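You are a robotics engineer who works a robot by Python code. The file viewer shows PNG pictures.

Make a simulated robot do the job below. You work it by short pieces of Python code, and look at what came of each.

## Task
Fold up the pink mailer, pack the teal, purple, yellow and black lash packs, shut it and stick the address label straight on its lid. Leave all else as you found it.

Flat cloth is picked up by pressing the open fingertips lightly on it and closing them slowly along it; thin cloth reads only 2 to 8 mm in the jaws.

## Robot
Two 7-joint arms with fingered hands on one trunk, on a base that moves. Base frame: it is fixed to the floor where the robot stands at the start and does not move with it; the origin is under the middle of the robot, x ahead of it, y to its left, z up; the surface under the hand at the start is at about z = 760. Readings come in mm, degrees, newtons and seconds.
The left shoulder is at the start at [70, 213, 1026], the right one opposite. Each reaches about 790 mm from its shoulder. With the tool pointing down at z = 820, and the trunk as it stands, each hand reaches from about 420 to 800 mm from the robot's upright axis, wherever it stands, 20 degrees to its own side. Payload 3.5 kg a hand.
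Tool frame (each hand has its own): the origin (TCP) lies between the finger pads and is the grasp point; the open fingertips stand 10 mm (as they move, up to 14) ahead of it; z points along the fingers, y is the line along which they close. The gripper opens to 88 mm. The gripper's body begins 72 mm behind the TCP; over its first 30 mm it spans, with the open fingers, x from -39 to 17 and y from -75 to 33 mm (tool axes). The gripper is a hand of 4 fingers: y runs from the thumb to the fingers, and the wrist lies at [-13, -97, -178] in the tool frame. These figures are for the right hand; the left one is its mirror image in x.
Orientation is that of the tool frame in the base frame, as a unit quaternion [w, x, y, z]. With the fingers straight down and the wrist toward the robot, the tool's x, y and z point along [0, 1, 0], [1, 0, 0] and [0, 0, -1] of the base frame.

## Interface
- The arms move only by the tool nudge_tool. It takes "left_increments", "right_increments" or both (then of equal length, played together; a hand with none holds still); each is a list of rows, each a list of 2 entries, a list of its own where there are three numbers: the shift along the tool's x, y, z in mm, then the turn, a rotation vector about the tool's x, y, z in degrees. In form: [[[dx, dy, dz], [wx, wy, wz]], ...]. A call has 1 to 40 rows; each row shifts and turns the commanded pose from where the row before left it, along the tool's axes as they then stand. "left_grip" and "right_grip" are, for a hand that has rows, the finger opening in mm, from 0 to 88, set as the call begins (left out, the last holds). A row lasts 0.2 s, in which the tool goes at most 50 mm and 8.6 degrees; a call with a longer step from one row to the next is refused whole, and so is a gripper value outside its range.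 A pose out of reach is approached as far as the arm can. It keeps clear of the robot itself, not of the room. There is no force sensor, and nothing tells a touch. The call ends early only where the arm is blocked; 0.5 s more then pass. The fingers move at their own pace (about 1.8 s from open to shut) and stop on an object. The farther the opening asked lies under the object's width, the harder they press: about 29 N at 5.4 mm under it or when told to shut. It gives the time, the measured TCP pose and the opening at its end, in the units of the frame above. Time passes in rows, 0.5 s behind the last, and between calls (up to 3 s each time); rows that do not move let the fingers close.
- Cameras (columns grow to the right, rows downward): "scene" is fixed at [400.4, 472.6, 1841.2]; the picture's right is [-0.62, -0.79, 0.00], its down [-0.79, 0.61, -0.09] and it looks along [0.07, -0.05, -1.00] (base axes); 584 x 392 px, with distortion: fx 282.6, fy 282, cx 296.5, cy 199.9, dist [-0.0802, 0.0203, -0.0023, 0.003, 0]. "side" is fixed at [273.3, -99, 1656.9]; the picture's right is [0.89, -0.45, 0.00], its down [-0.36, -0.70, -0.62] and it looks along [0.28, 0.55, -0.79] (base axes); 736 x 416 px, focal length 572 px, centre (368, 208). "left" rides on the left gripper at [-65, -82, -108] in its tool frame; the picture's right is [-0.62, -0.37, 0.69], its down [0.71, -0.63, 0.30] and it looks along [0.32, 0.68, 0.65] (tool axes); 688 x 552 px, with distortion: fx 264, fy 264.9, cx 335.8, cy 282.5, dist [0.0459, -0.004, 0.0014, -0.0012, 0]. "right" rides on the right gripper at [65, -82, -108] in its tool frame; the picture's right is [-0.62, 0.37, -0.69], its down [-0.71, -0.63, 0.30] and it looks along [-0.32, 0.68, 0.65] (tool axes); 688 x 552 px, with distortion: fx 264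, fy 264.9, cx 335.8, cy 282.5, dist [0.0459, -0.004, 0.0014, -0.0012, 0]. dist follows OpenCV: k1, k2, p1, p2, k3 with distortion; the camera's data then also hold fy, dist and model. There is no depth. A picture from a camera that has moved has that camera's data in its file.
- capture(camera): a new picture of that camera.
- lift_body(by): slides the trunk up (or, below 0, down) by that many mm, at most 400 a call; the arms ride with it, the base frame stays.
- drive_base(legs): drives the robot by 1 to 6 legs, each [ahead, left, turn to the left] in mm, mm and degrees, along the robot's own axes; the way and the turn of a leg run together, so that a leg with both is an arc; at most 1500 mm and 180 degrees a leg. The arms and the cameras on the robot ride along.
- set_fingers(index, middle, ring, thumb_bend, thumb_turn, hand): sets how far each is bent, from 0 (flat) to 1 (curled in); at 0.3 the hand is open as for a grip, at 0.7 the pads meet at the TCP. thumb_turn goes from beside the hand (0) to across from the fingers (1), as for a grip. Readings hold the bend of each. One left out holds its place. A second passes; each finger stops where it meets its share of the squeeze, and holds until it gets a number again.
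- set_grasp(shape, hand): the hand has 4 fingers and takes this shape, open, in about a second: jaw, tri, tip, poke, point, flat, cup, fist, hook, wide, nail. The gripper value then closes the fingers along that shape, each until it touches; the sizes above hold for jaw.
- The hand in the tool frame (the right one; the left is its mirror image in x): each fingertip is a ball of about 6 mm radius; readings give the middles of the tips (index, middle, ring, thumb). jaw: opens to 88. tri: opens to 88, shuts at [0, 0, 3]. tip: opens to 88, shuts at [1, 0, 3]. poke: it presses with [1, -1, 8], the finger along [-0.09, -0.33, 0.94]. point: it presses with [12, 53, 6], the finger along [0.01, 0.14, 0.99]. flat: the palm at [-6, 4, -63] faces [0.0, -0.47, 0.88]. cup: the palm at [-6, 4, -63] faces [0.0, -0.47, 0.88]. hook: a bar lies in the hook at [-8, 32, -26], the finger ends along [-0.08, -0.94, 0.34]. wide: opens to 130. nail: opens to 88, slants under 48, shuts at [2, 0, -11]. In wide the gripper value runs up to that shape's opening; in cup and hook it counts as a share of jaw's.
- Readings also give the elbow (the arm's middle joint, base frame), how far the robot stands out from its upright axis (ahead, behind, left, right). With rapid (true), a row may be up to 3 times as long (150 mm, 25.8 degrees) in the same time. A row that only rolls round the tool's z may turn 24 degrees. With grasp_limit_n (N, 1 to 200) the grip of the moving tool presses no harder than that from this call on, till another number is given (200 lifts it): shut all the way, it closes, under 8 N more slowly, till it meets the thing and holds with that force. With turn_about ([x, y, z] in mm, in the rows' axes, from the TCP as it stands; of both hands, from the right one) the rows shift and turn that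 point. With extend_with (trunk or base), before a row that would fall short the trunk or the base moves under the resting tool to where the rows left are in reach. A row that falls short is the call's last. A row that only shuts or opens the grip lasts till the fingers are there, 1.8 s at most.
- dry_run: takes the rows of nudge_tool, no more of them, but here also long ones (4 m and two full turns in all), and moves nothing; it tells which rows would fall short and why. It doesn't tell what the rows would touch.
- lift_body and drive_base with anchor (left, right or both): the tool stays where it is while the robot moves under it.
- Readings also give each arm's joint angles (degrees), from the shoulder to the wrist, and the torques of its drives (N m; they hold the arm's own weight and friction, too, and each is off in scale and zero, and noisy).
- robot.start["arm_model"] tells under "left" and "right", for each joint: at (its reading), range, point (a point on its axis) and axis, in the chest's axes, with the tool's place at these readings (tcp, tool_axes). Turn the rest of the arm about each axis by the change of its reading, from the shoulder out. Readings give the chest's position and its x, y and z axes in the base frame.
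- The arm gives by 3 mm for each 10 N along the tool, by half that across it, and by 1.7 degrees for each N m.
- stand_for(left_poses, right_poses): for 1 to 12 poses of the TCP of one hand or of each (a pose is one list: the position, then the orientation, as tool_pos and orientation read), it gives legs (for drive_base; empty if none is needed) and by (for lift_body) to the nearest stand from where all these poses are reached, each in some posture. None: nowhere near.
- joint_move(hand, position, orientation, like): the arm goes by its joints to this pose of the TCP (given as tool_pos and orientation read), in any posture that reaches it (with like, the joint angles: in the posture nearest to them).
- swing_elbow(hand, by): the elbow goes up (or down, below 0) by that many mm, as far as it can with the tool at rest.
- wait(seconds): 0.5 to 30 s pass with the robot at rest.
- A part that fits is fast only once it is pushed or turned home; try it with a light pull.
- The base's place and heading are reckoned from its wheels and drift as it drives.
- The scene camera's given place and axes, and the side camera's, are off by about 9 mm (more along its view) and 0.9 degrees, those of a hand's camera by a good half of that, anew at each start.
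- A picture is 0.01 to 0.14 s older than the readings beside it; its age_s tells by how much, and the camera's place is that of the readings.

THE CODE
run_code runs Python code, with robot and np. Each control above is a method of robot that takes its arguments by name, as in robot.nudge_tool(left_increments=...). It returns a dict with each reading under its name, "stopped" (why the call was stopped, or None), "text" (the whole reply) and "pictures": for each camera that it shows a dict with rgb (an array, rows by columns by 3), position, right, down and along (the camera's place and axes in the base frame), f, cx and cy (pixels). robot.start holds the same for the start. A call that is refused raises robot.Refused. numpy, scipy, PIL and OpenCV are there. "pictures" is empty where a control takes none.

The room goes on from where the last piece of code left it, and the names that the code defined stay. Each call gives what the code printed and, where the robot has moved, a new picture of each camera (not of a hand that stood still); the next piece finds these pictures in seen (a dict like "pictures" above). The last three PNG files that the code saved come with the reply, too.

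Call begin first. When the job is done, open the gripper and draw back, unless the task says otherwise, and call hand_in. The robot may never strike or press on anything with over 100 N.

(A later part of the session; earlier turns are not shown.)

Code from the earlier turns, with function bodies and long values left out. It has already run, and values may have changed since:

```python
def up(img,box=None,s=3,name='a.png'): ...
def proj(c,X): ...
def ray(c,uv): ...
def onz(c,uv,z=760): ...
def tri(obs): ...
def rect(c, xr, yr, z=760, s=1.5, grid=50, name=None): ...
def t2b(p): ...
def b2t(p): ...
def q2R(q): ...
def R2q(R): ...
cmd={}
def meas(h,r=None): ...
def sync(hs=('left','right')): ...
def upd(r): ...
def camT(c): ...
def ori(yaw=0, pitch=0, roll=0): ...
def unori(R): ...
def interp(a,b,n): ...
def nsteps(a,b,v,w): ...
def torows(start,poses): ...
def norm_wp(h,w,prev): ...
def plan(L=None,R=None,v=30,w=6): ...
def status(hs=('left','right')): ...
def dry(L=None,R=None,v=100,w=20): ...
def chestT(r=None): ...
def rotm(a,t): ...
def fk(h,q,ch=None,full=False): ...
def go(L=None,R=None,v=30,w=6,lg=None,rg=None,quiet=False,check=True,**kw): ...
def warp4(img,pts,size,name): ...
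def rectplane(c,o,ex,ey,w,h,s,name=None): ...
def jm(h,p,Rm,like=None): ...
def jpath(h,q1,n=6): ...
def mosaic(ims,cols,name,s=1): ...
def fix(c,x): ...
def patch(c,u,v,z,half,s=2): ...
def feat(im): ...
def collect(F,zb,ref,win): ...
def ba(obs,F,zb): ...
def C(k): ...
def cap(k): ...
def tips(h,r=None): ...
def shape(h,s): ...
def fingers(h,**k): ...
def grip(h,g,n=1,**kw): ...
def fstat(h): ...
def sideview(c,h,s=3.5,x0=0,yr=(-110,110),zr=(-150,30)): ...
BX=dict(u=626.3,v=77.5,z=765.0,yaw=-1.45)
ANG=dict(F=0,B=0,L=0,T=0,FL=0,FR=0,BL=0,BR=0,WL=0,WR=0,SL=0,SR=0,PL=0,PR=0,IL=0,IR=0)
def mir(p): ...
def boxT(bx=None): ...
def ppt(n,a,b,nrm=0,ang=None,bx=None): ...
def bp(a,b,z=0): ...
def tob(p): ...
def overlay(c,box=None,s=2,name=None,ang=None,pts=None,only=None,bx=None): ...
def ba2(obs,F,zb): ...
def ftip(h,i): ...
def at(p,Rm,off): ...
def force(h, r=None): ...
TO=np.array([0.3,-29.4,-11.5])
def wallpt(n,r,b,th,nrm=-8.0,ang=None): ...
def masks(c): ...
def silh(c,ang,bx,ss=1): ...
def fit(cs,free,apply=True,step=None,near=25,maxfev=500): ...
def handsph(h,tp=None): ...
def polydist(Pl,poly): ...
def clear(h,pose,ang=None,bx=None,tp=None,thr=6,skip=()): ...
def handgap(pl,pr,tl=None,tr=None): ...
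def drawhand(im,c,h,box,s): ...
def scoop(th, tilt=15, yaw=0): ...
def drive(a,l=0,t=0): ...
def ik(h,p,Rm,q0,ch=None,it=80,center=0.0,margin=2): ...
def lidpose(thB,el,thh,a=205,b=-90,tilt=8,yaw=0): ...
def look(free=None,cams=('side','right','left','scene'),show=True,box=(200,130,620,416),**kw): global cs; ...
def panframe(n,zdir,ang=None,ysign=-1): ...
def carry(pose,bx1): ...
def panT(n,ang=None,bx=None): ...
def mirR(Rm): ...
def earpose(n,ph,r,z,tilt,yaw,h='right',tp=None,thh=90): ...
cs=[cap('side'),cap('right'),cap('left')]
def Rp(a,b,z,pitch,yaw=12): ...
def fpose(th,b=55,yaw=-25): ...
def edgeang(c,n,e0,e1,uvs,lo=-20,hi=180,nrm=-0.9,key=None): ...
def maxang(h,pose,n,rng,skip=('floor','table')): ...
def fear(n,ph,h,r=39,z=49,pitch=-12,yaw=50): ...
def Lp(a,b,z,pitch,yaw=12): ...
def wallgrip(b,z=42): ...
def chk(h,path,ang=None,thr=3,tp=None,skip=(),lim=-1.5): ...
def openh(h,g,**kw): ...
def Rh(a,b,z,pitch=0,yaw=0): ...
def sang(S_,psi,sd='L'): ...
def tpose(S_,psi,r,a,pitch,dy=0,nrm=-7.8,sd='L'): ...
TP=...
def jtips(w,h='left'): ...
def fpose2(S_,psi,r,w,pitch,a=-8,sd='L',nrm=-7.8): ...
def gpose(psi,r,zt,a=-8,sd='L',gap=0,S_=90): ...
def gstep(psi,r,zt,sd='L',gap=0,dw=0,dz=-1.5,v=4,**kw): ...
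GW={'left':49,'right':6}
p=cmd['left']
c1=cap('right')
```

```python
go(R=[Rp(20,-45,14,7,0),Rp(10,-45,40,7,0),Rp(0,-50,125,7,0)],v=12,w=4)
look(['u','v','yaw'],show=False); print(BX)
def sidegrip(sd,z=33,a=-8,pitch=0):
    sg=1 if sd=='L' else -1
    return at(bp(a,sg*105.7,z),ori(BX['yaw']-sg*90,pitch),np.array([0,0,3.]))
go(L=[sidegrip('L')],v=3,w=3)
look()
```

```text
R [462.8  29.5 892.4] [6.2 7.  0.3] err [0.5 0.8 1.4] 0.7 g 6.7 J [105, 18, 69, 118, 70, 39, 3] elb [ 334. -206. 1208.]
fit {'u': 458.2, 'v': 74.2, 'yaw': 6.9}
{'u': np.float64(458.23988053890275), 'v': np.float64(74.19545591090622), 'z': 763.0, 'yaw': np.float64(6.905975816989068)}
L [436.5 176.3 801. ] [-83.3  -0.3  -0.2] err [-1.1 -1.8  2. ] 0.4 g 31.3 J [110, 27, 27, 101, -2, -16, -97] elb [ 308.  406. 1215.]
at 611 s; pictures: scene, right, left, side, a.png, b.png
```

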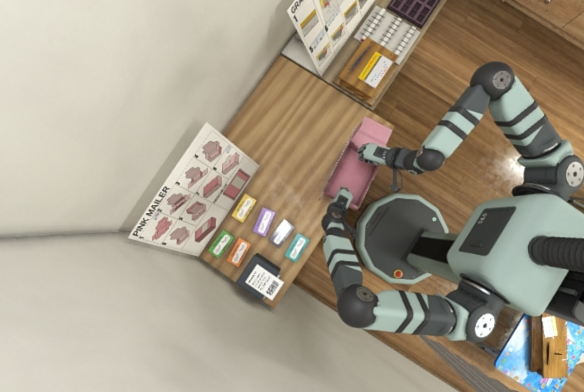

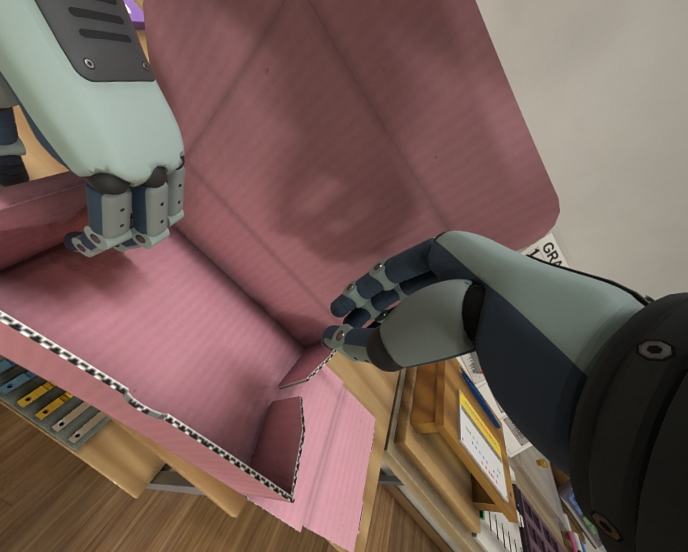

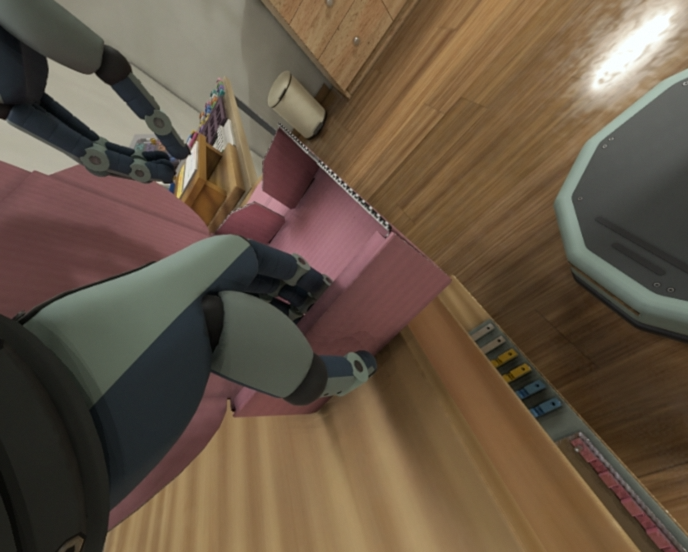

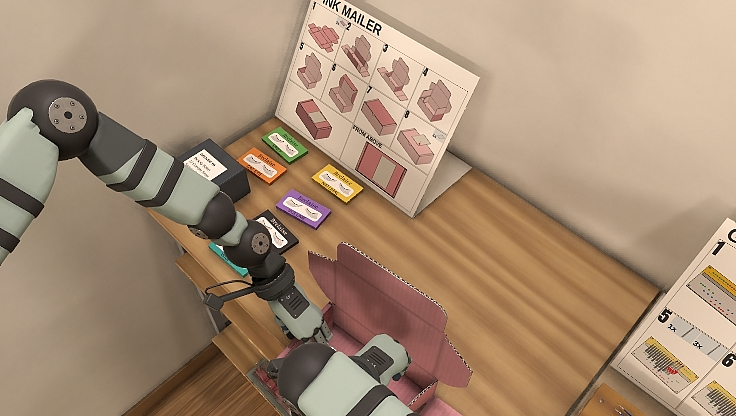

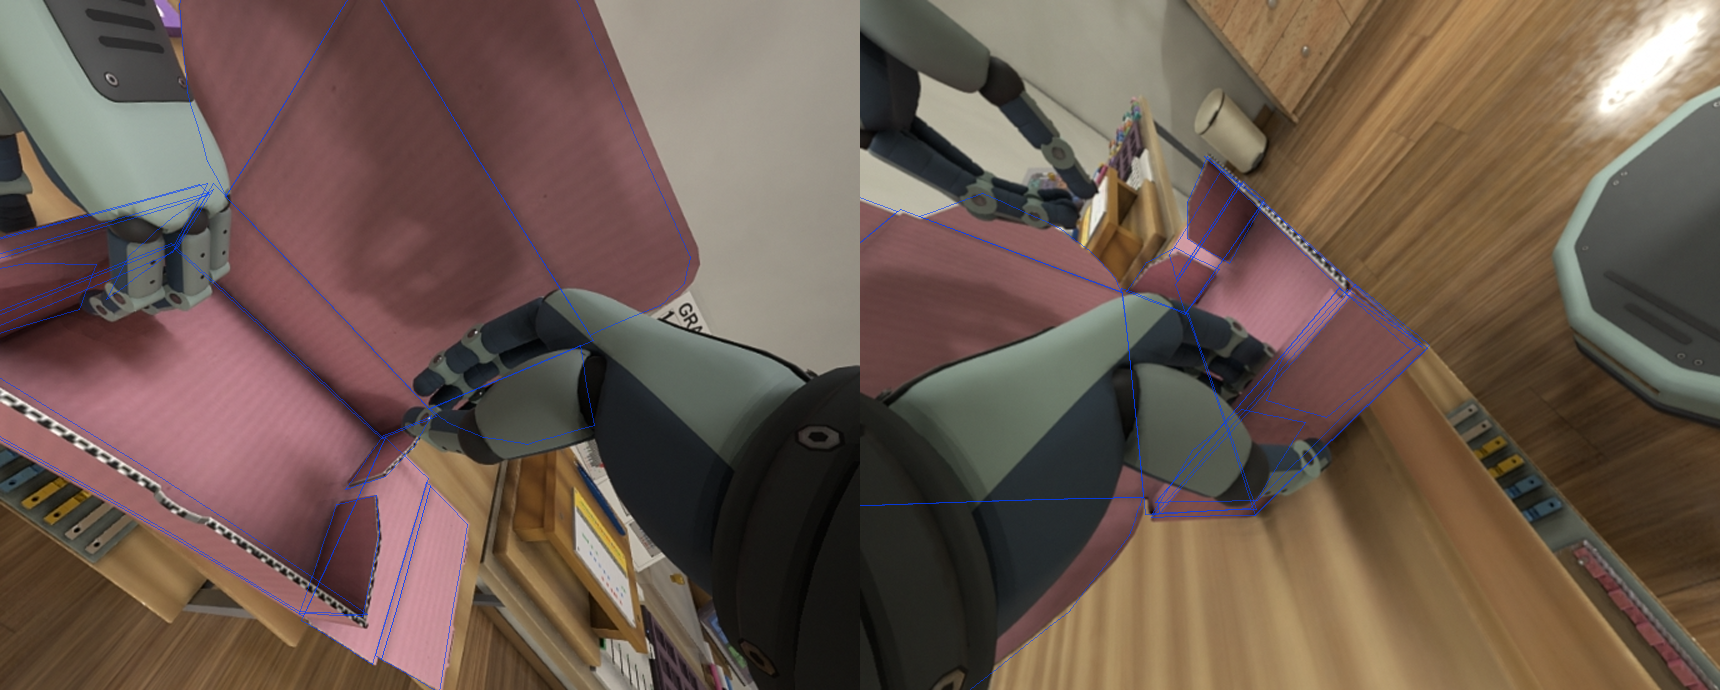

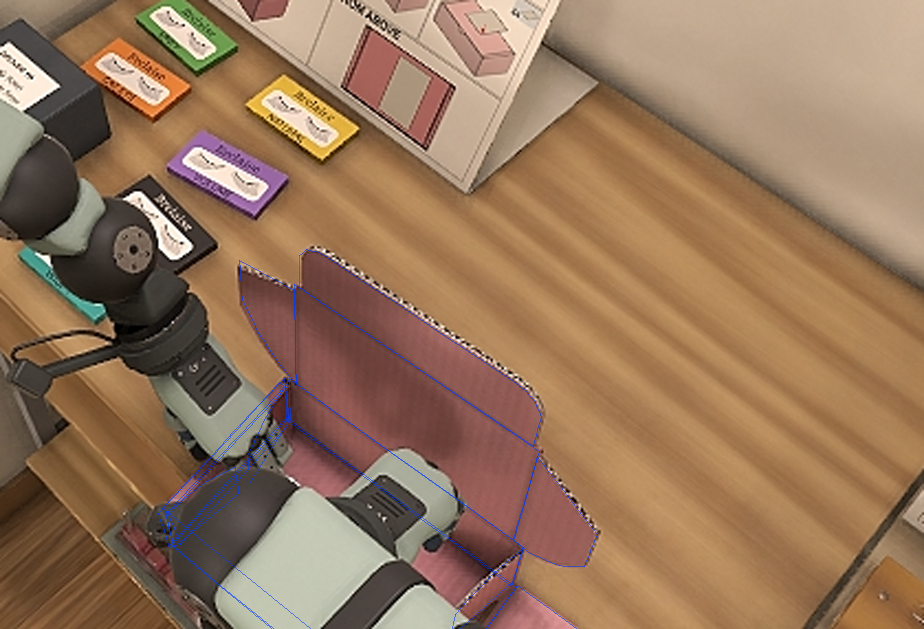

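```python
go(R=[((400,-70,925),ori(35,5))],v=25,w=6)
grip('left',0,1,grasp_limit_n=10); upd(robot.wait(seconds=.5)); fstat('left'); status(['left'])
p=cmd['left']
tg=[dict(u=458,v=74-2*k/4,yaw=6.9-14.4*k/4) for k in range(1,5)]
pa=[carry(p,t) for t in tg]
go(L=pa,v=5,w=2)
BX.update(tg[-1])
look(['u','v','yaw'])
```

```text
R [400.3 -68.5 926.5] [34.2  5.3  0. ] err [0.3 1.5 1.5] 0.9 g 6.7 J [110, 60, 68, 137, 46, 24, -55] elb [ 214. -383. 1194.]
left jaw 4.2 [0.7, 0.7, 0.7, 0.65, 1.0] [[-5.4, 5.9, 2.9], [9.1, 5.7, 3.0], [23.5, 7.4, 0.3], [-0.3, -12.5, 1.7]]
L [436.7 177.8 800.9] [-83.4  -0.3  -0.2] err [-0.8 -0.3  1.9] 0.4 g 4.2 J [110, 27, 27, 101, -2, -16, -97] elb [ 308.  406. 1215.]
L [461.9 177.3 801.8] [-97.4  -0.   -0.5] err [-2.  -0.6  2.8] 0.5 g 3.8 J [107, 22, 27, 87, -4, -34, -105] elb [ 323.  384. 1203.]
fit {'u': 471.9, 'v': 76.4, 'yaw': -0.5}
at 617 s; pictures: scene, right, left, side, a.png, b.png
```

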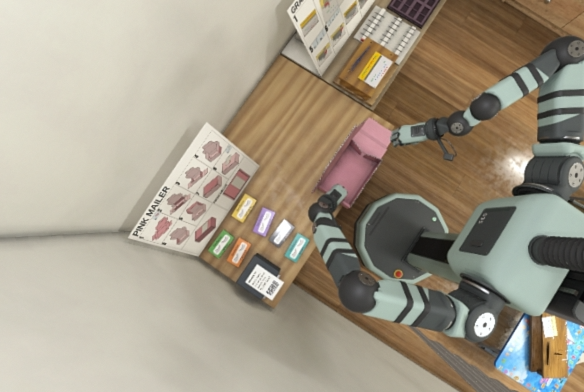

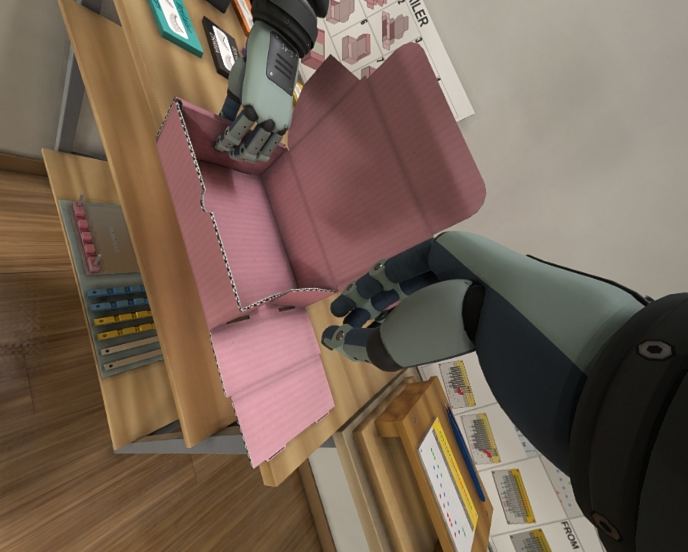

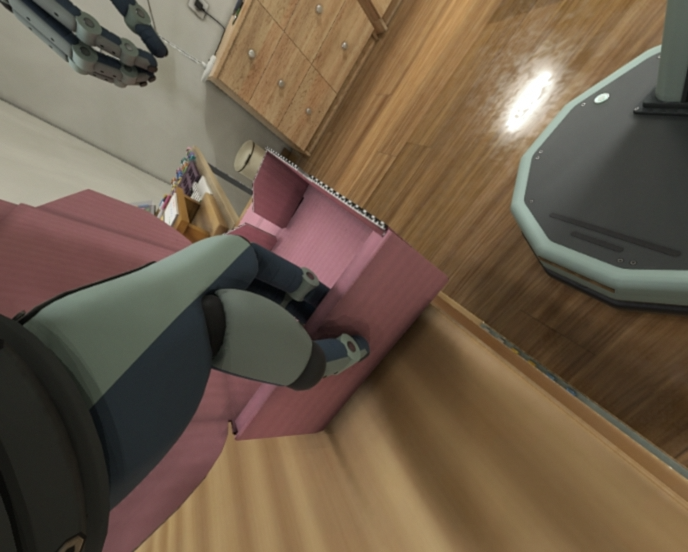

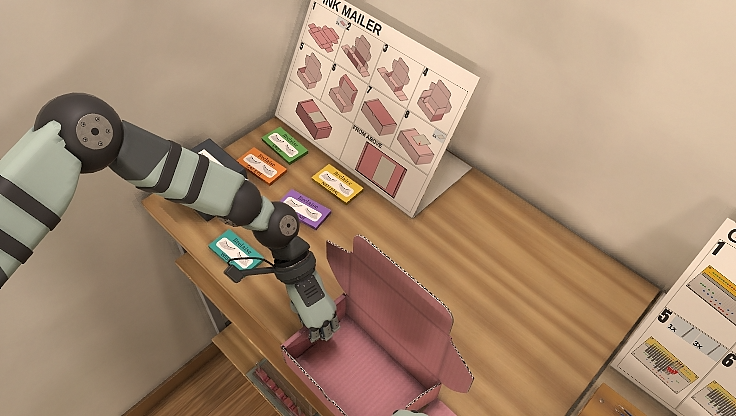

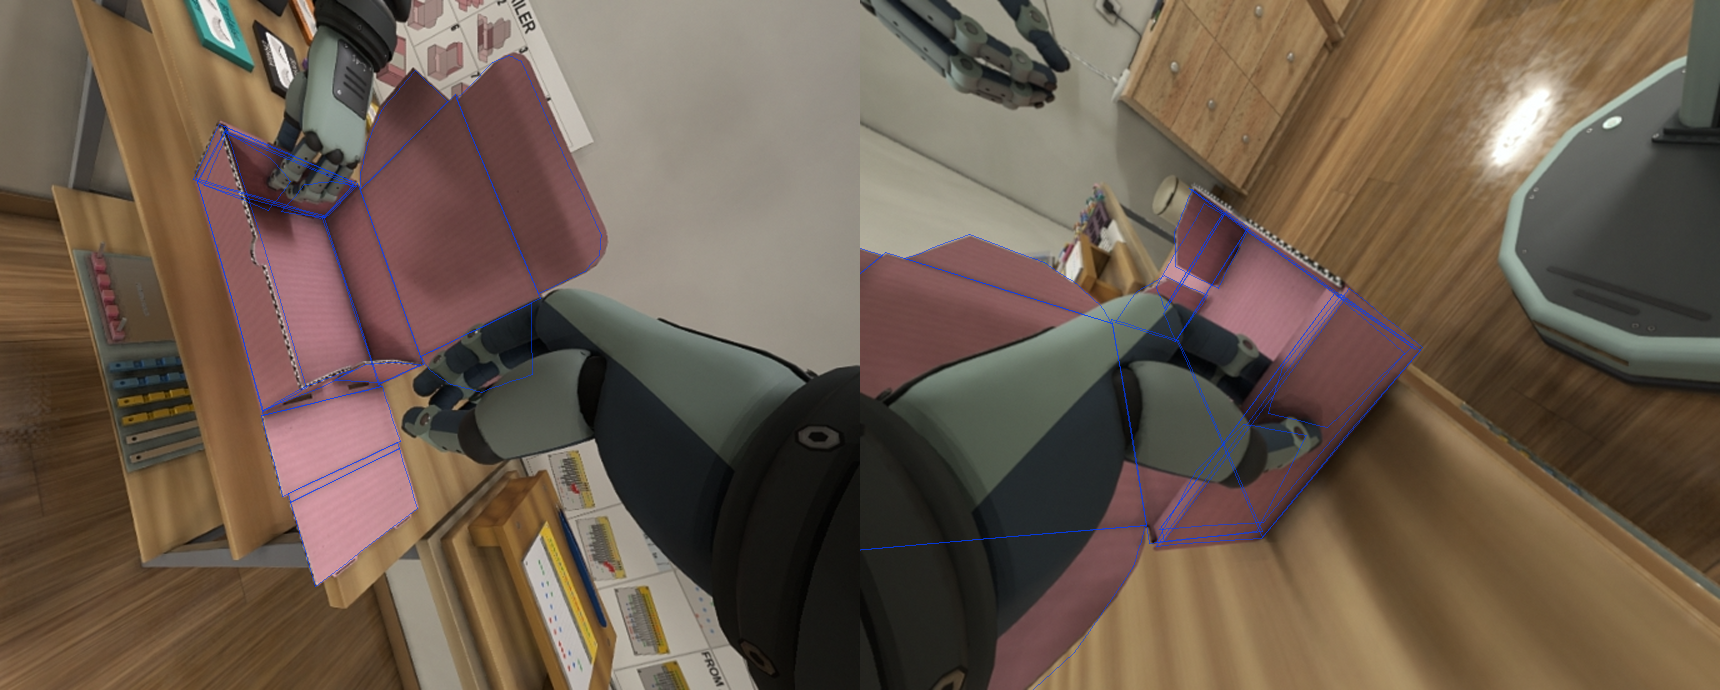

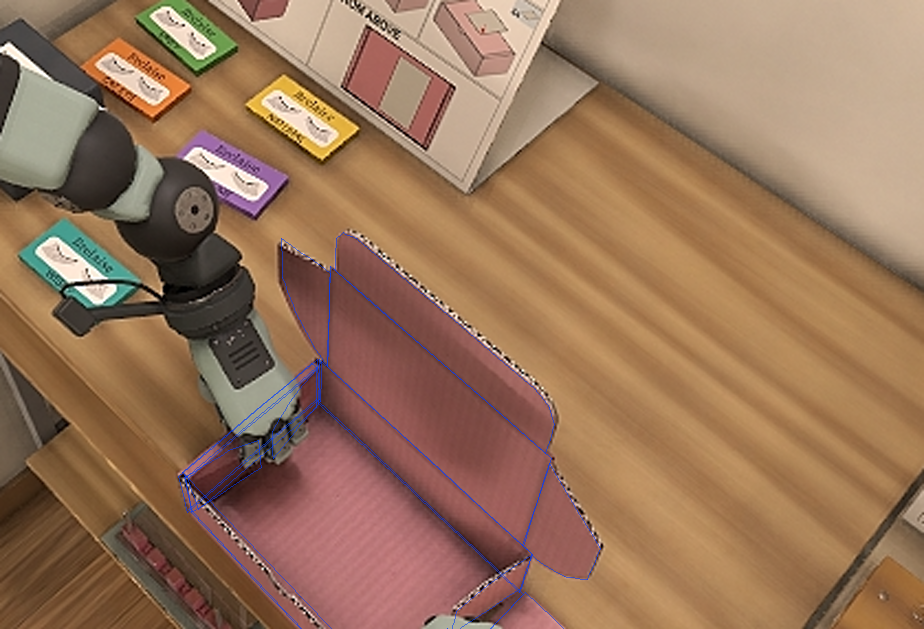

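```python
p=cmd['left']; p=(p[0]+[0,0,1.5],p[1])
b0=dict(BX)
tg=[dict(u=b0['u']+(458-b0['u'])*k/3,v=b0['v']+(74-b0['v'])*k/3,yaw=b0['yaw']+(-7.5-b0['yaw'])*k/3) for k in range(1,4)]
go(L=[carry(p,t) for t in tg],v=4,w=1.5)
BX.update(tg[-1])
look(['u','v','yaw'])
print(ppt('IR',-60.5,-240.5),ppt('IR',-38,-232))
```

```text
L [460.3 175.1 802.1] [-104.6   -0.    -0.2] err [-2.  -0.5  1.6] 0.3 g 3.5 J [107, 20, 26, 85, -5, -39, -109] elb [ 326.  369. 1200.]
fit {'u': 457.4, 'v': 74.1, 'yaw': -8.0}
[ 363.88131902 -155.60213011  763.        ] [ 387.34812206 -150.32869147  763.        ]
at 619 s; pictures: scene, left, side, a.png, b.png
```

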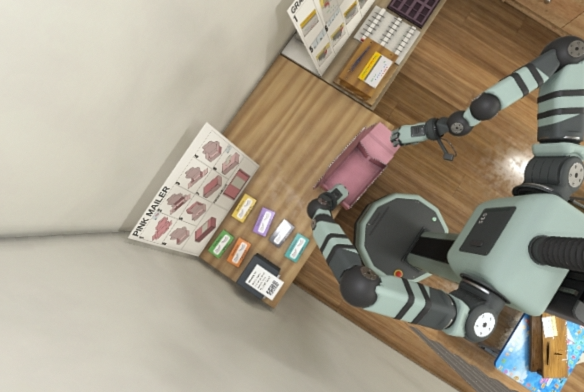

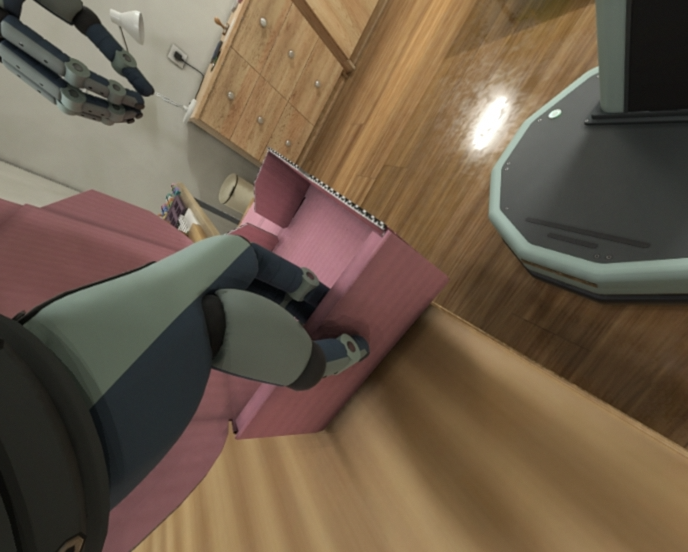

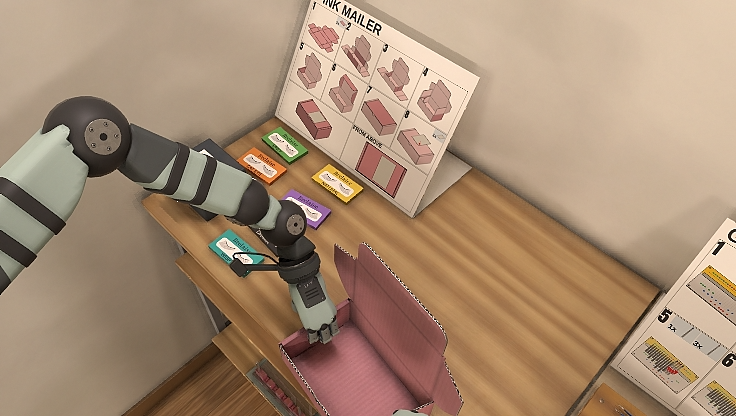

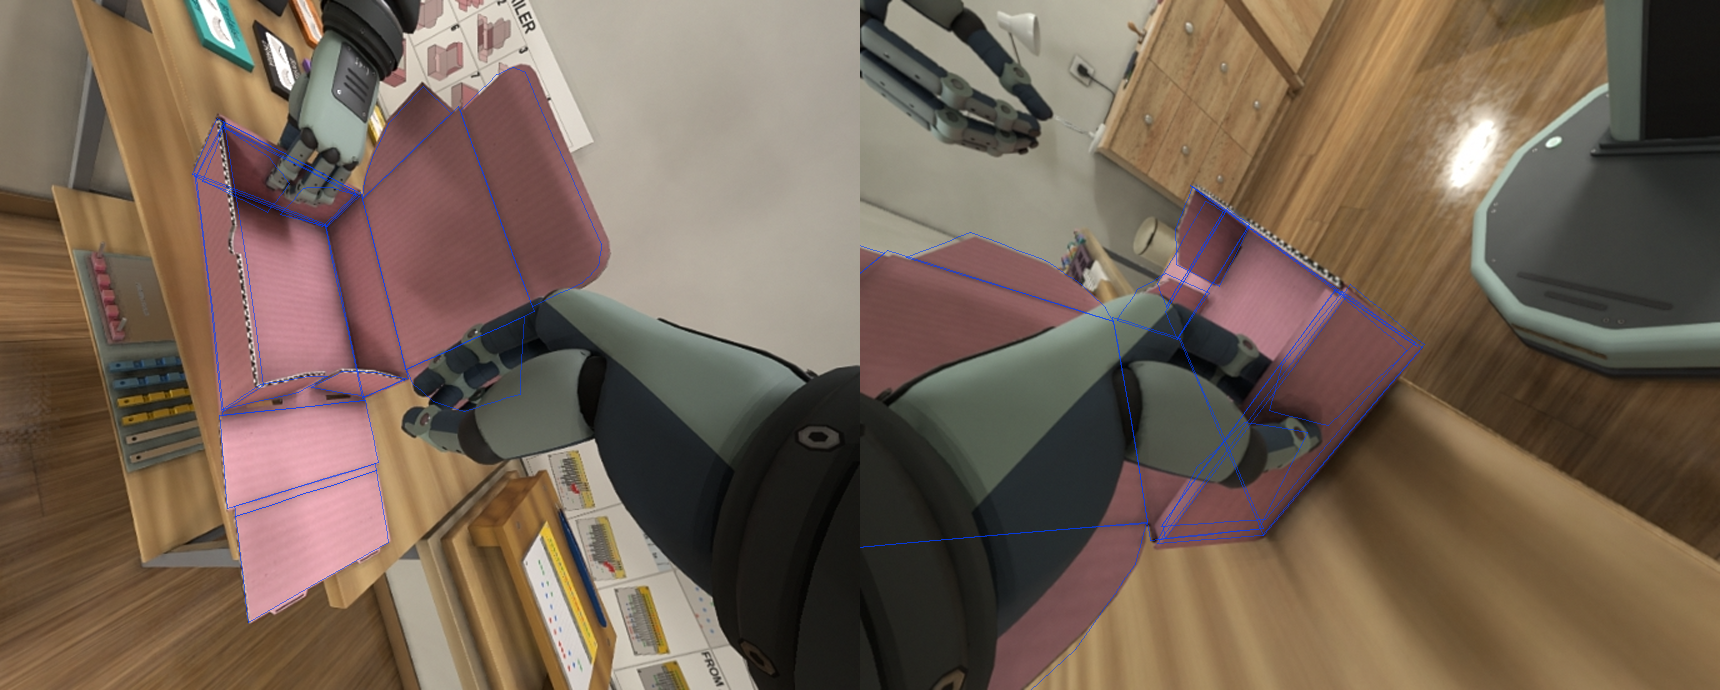

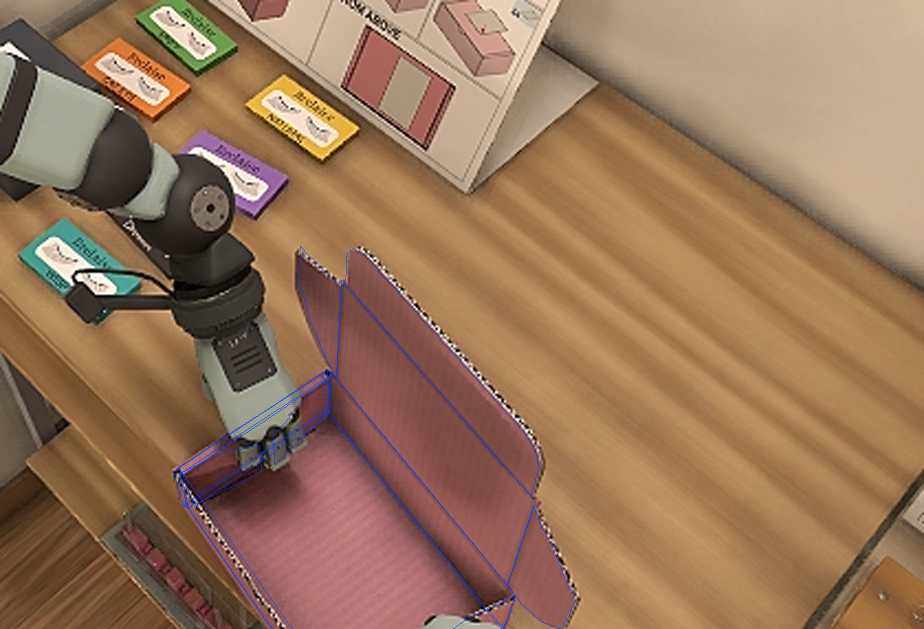

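```python
ANG['F']=88
openh('left',26,grasp_limit_n=200)
p=cmd['left']
pa=[(p[0]+[0,0,62],p[1])]
print(chk('left',pa,lim=-20))
go(L=pa,v=10,quiet=True)
pa=[Lp(-15,70,110,5,50),Lp(0,45,100,7,0)]
chk('left',pa)
go(L=pa,v=15,w=7,lg=6); upd(robot.wait(seconds=.5)); fstat('left')
look(['u','v','yaw','B','L','WR'])
```

```text
chk left {}
{}
chk left {}
L [461.6 112.7 867.6] [-8.   6.7 -0.3] err [-1.  -1.1  1.6] 0.4 g 6.8 J [116, 7, 46, 118, 47, 37, 6] elb [ 322.  298. 1265.]
left jaw 6.8 [0.68, 0.67, 0.67, 0.67, 1.0] [[-4.6, 9.0, 2.3], [8.5, 8.5, 3.3], [22.7, 8.3, 0.2], [-0.7, -9.6, 1.8]]
fit {'u': 455.2, 'v': 75.5, 'yaw': -7.8, 'B': 85.8, 'L': 1.1, 'WR': 13.6}
at 627 s; pictures: scene, left, side, a.png, b.png
```

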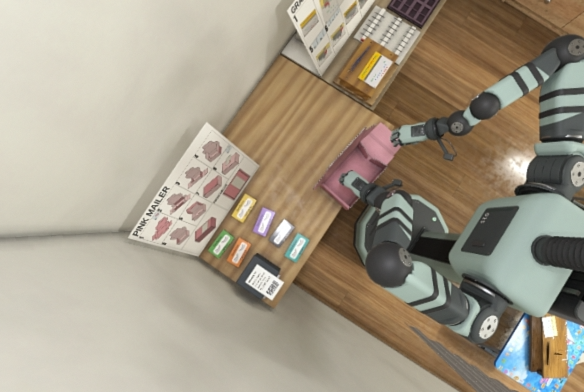

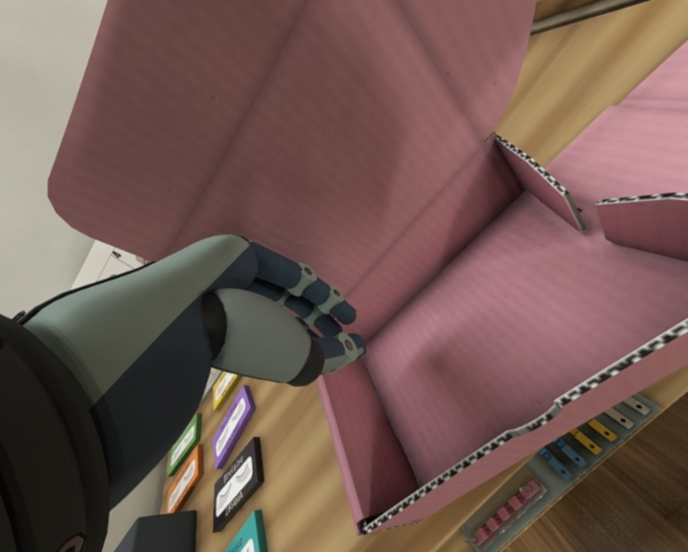

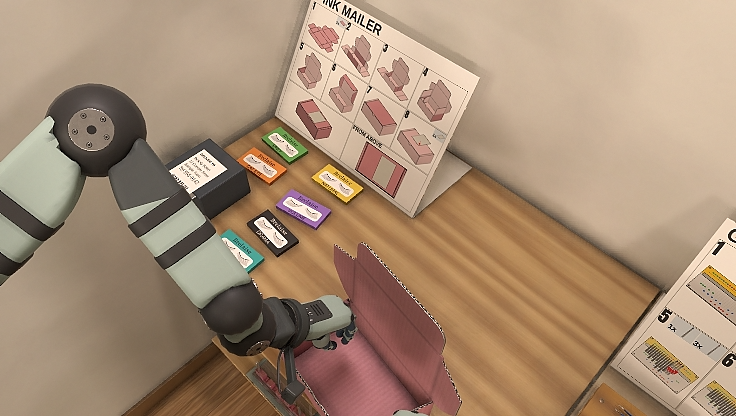

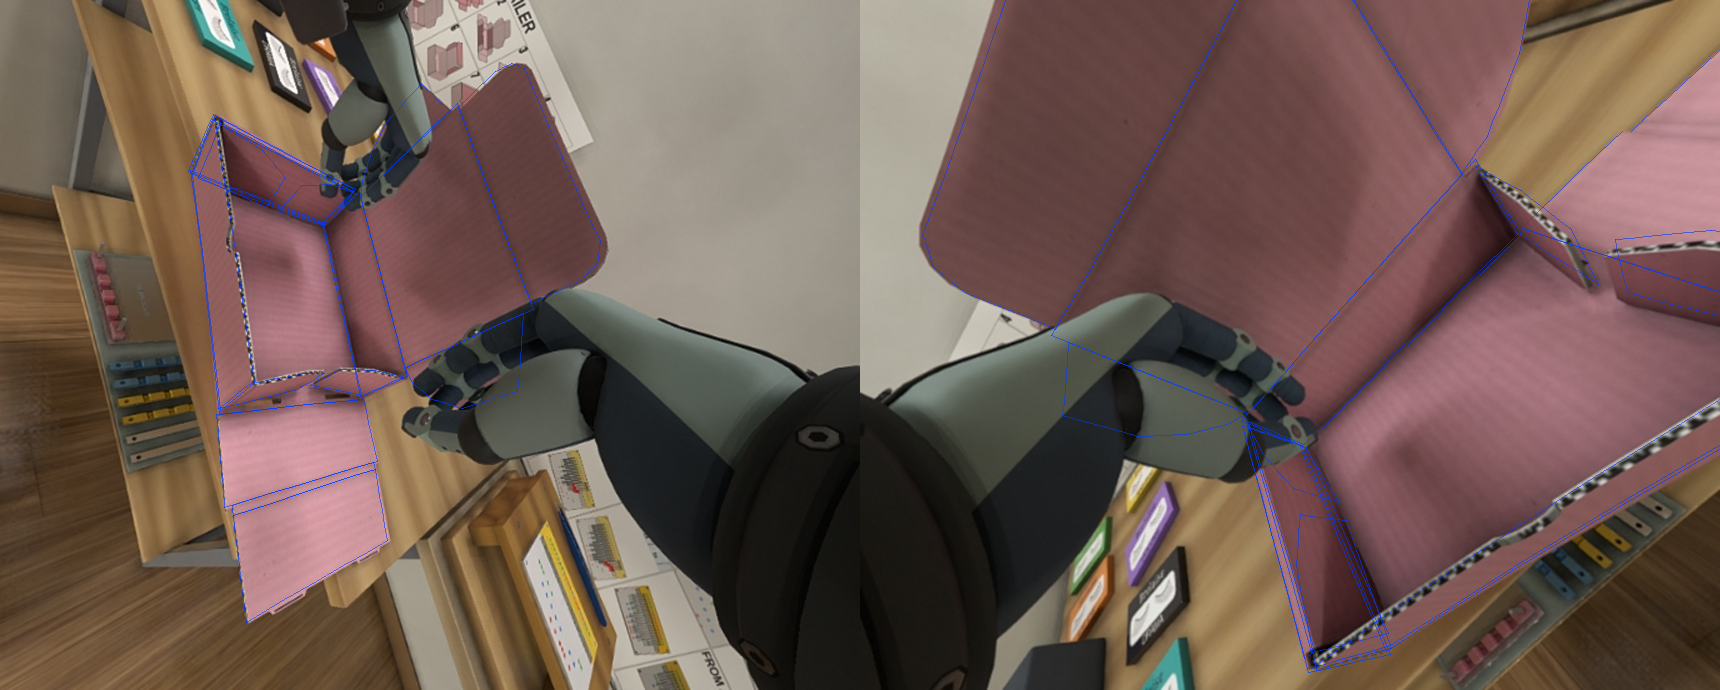

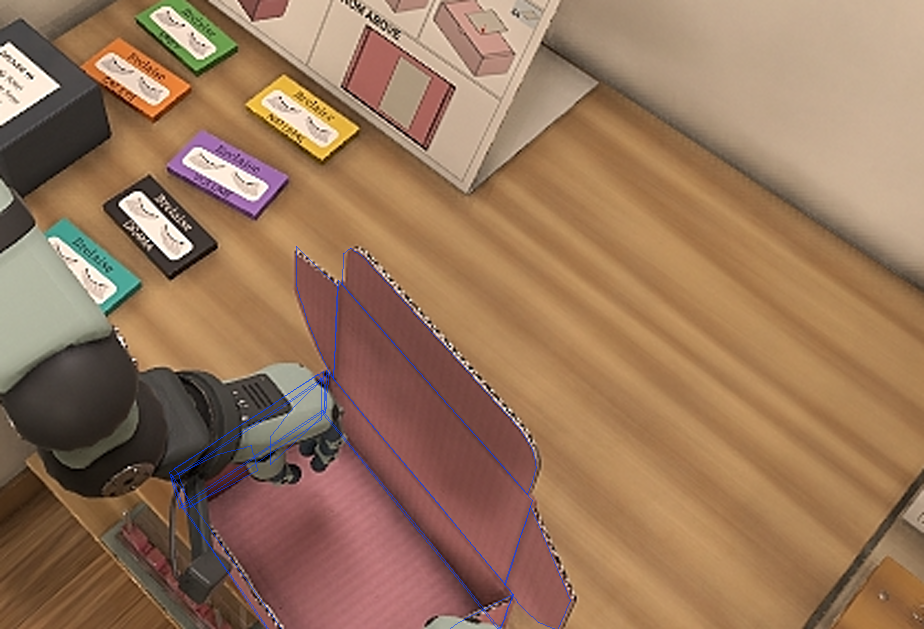

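```python
BX.update(u=456,v=75,yaw=-7.9)
pa=[Lp(12,45,40,7,0),Lp(12,45,12,7,0)]; chk('left',pa)
go(L=pa,v=15,w=4,quiet=True); go(L=[Lp(12,45,-3,7,0)],v=5)
openh('right',60); fstat('right')
rt=ftip('right',2)
def wpose(a,b=-143,z=135,pitch=32,yaw=20): return at(bp(a,b,z),ori(BX['yaw']+yaw,pitch),rt)
for a in (35,50,55): print(a,clear('right',wpose(a),thr=8),handgap(cmd['left'],wpose(a)))
print(clear('right',wpose(92),{'L':-12,'WR':-16},thr=8))
dry(R=[wpose(30),wpose(95)])
```

```text
chk left {}
L [470.6 112.8 773.7] [-8.1  7.   0.1] err [-2.5 -0.2 10.7] 0.2 g 7.3 J [101, 2, 37, 105, 35, 44, -2] elb [ 345.  278. 1189.]
right jaw 59.5 [0.43, 0.43, 0.43, 0.44, 0.99] [[4.6, 36.3, 3.8], [-8.9, 36.0, 2.7], [-22.5, 35.7, -0.8], [0.0, -35.9, 3.3]]
35 {} (80, 'cam', 'cam')
50 {'ring/WR': 5, 'ringtip/WR': 6} (73, 'cam', 'cam')
55 {'middletip/WR': 7, 'ring/WR': 0, 'ringtip/WR': 1} (72, 'cam', 'cam')
{'indextip/WR': 2, 'index/WR': 6, 'middletip/WR': 3, 'middle/WR': 6, 'ring/WR': 6, 'ringtip/WR': 5}
every row is in reach
right fingertips at the last pose, as now bent (base frame): [[518.0, 110.0, 895.0], [525.0, 97.0, 896.0], [530.0, 84.0, 898.0], [467.0, 76.0, 858.0]]
at 632 s; pictures: scene, right, left, side
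```

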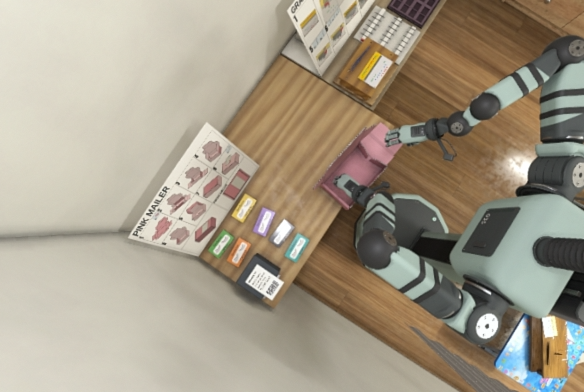

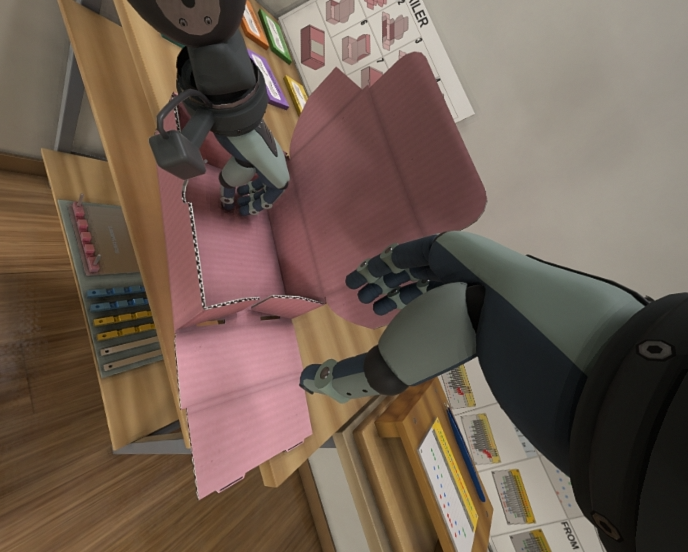

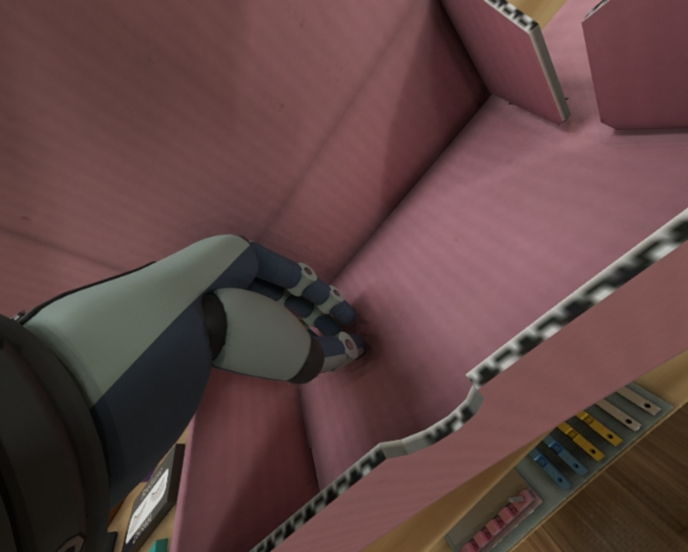

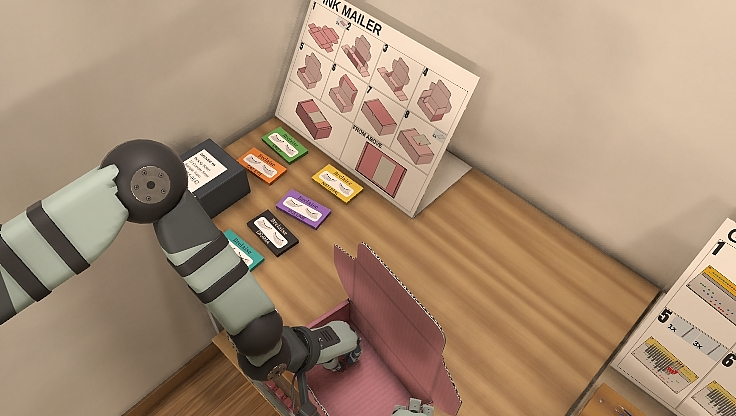

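```python
go(R=[wpose(40)],v=20,w=6,quiet=True)
go(R=[wpose(90)],v=6)
look(['B','L','WR'],show=False); im1=overlay(cs[0],(200,130,620,416),2)
go(R=[wpose(30)],v=10,quiet=True); upd(robot.wait(seconds=1))
look(['B','L','WR']); mosaic([im1,overlay(cs[0],(200,130,620,416),2)],2,'b.png')
print(tob(ppt('WR',186,-152,0)), tob(ppt('WR',158,-136,0)))
```

```text
R [491.3 -63.5 879.1] [10.9 32.2  0.6] err [-0.3 -0.2  0.7] 1.0 g 59.8 J [67, 54, 70, 124, -37, 56, -116] elb [ 224. -364. 1068.]
fit {'B': 83.0, 'L': -5.8, 'WR': -8.6}
fit {'B': 83.1, 'L': -1.4, 'WR': -1.6}
[  82.03849659 -152.00644223  118.17001859] [  77.54056594 -136.01287491   90.52993132]
at 639 s; pictures: scene, right, side, a.png, b.png
```

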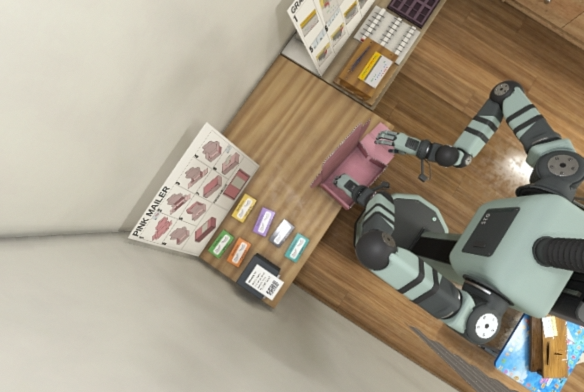

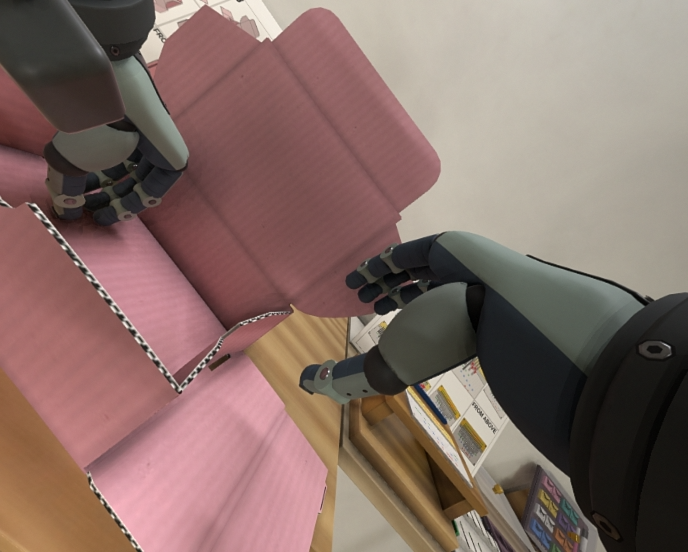

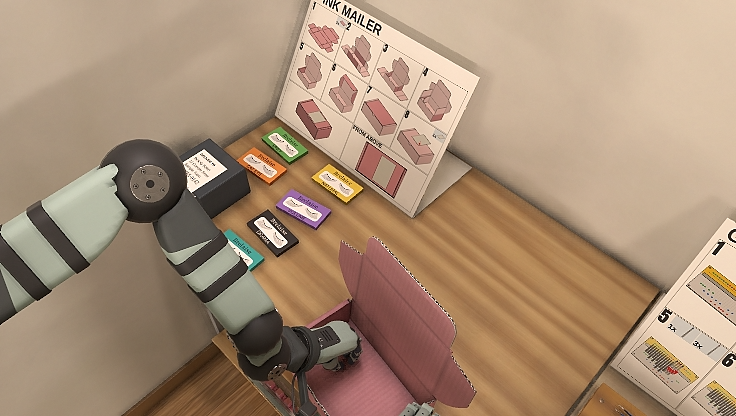

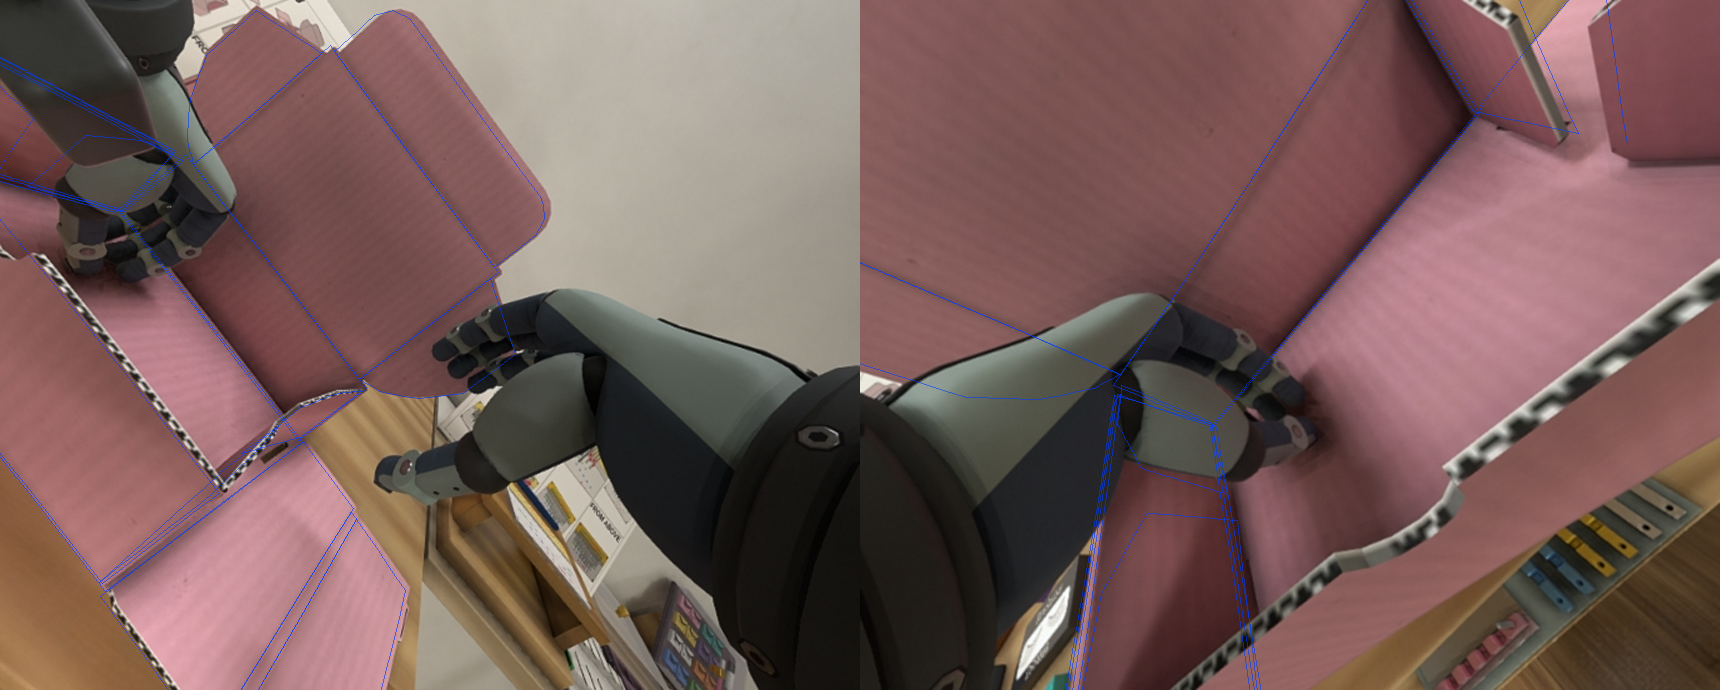

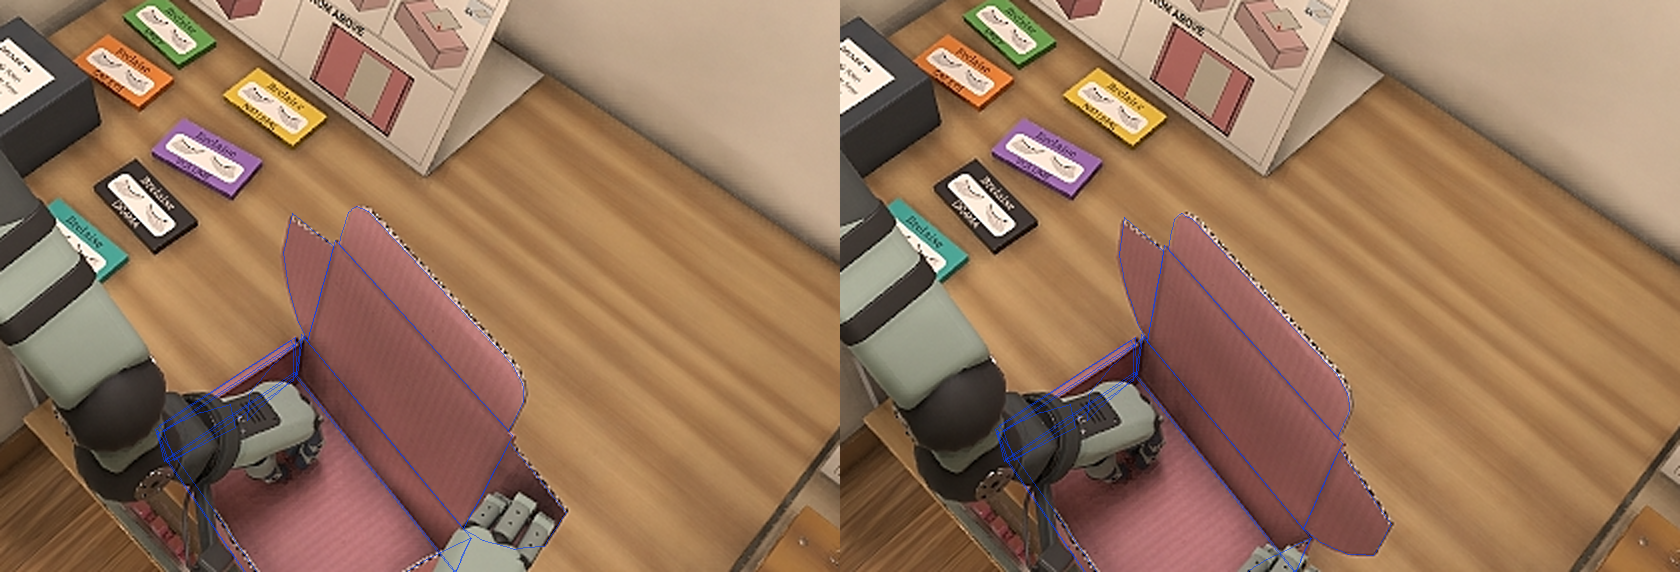

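```python
go(R=[((385,-120,900),ori(55,20))],v=20,w=6)
shape('right','nail'); upd(robot.wait(seconds=.7)); grip('right',44,1); upd(robot.wait(seconds=.5)); fingers('right',index=.93,middle=.93,ring=.95); upd(robot.wait(seconds=1)); fstat('right')
TO=ftip('right',3)*0.5+TO*0.5
p0=tpose(0,0,80,-38,22,nrm=-12,sd='R')
pathR=[(p0[0]+[0,0,110],p0[1]),p0]+[tpose(S_,psi,r,a,p,nrm=n,sd='R') for S_,psi,r,a,p,n in TP[1:]]
dry(R=pathR); chk('right',pathR[:2])
for (S_,psi,r,a,p,n),ps in zip(TP,pathR[1:]): print((S_,psi),ps[0].round(),clear('right',ps,sang(S_,psi,'R'),thr=8),handgap(cmd['left'],ps))
```

```text
R [ 383.5 -116.3  900. ] [54.  20.3  0.2] err [-1.5  3.7 -0. ] 1.0 g 59.9 J [96, 84, 62, 130, 17, -2, -107] elb [ 108. -433. 1143.]
right fingers 16.3 [0.93, 0.93, 0.95, 0.38, 1.0] [[4.0, -12.4, -37.4], [-8.1, -11.6, -37.5], [-21.1, -11.8, -45.8], [0.6, -27.5, -11.8]]
every row is in reach
right fingertips at the last pose, as now bent (base frame): [[417.0, 159.0, 878.0], [429.0, 162.0, 878.0], [442.0, 162.0, 886.0], [423.0, 149.0, 850.0]]
chk right {}
(0, 0) [ 388. -145.  751.] {'index/IR': 7, 'middle/IR': 8} (175, 'cam', 'palm')
(0, 0) [ 391. -119.  751.] {'index/IR': 7, 'middle/IR': 8, 'thumb/IR': -3, 'thumbtip/IR': 4} (149, 'cam', 'palm')
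(0, 0) [ 391. -119.  755.] {'thumb/IR': -3, 'thumbtip/IR': 0} (148, 'cam', 'palm')
(8, 6) [ 391. -117.  778.] {'thumb/IR': -2, 'thumbtip/IR': -1} (144, 'cam', 'palm')
(18, 12) [ 397. -109.  802.] {'thumb/IR': -1, 'thumbtip/IR': -1} (134, 'cam', 'palm')
(30, 18) [408. -95. 825.] {'thumb/IR': 1, 'thumbtip/IR': -1} (120, 'cam', 'index')
(45, 22) [421. -73. 847.] {'thumb/IR': 5, 'thumbtip/IR': -1} (104, 'cam', 'index')
(60, 25) [435. -46. 861.] {'indextip/IR': 6, 'middletip/IR': 7, 'thumbtip/IR': -1} (90, 'cam', 'index')
(75, 27) [444. -17. 867.] {'indextip/IR': 6, 'index/IR': 6, 'middletip/IR': 6, 'middle/IR': 7, 'thumbtip/IR': -1} (77, 'cam', 'index')
(90, 30) [448.  15. 866.] {'index/IR': 7, 'middle/IR': 7, 'thumbtip/IR': -1} (67, 'cam', 'index')
(90, 55) [451.  32. 855.] {'thumbtip/IR': 0} (51, 'palm', 'index')
(90, 75) [452.  42. 842.] {'thumbtip/IR': 0} (37, 'palm', 'index')
at 648 s; pictures: scene, right, side
```

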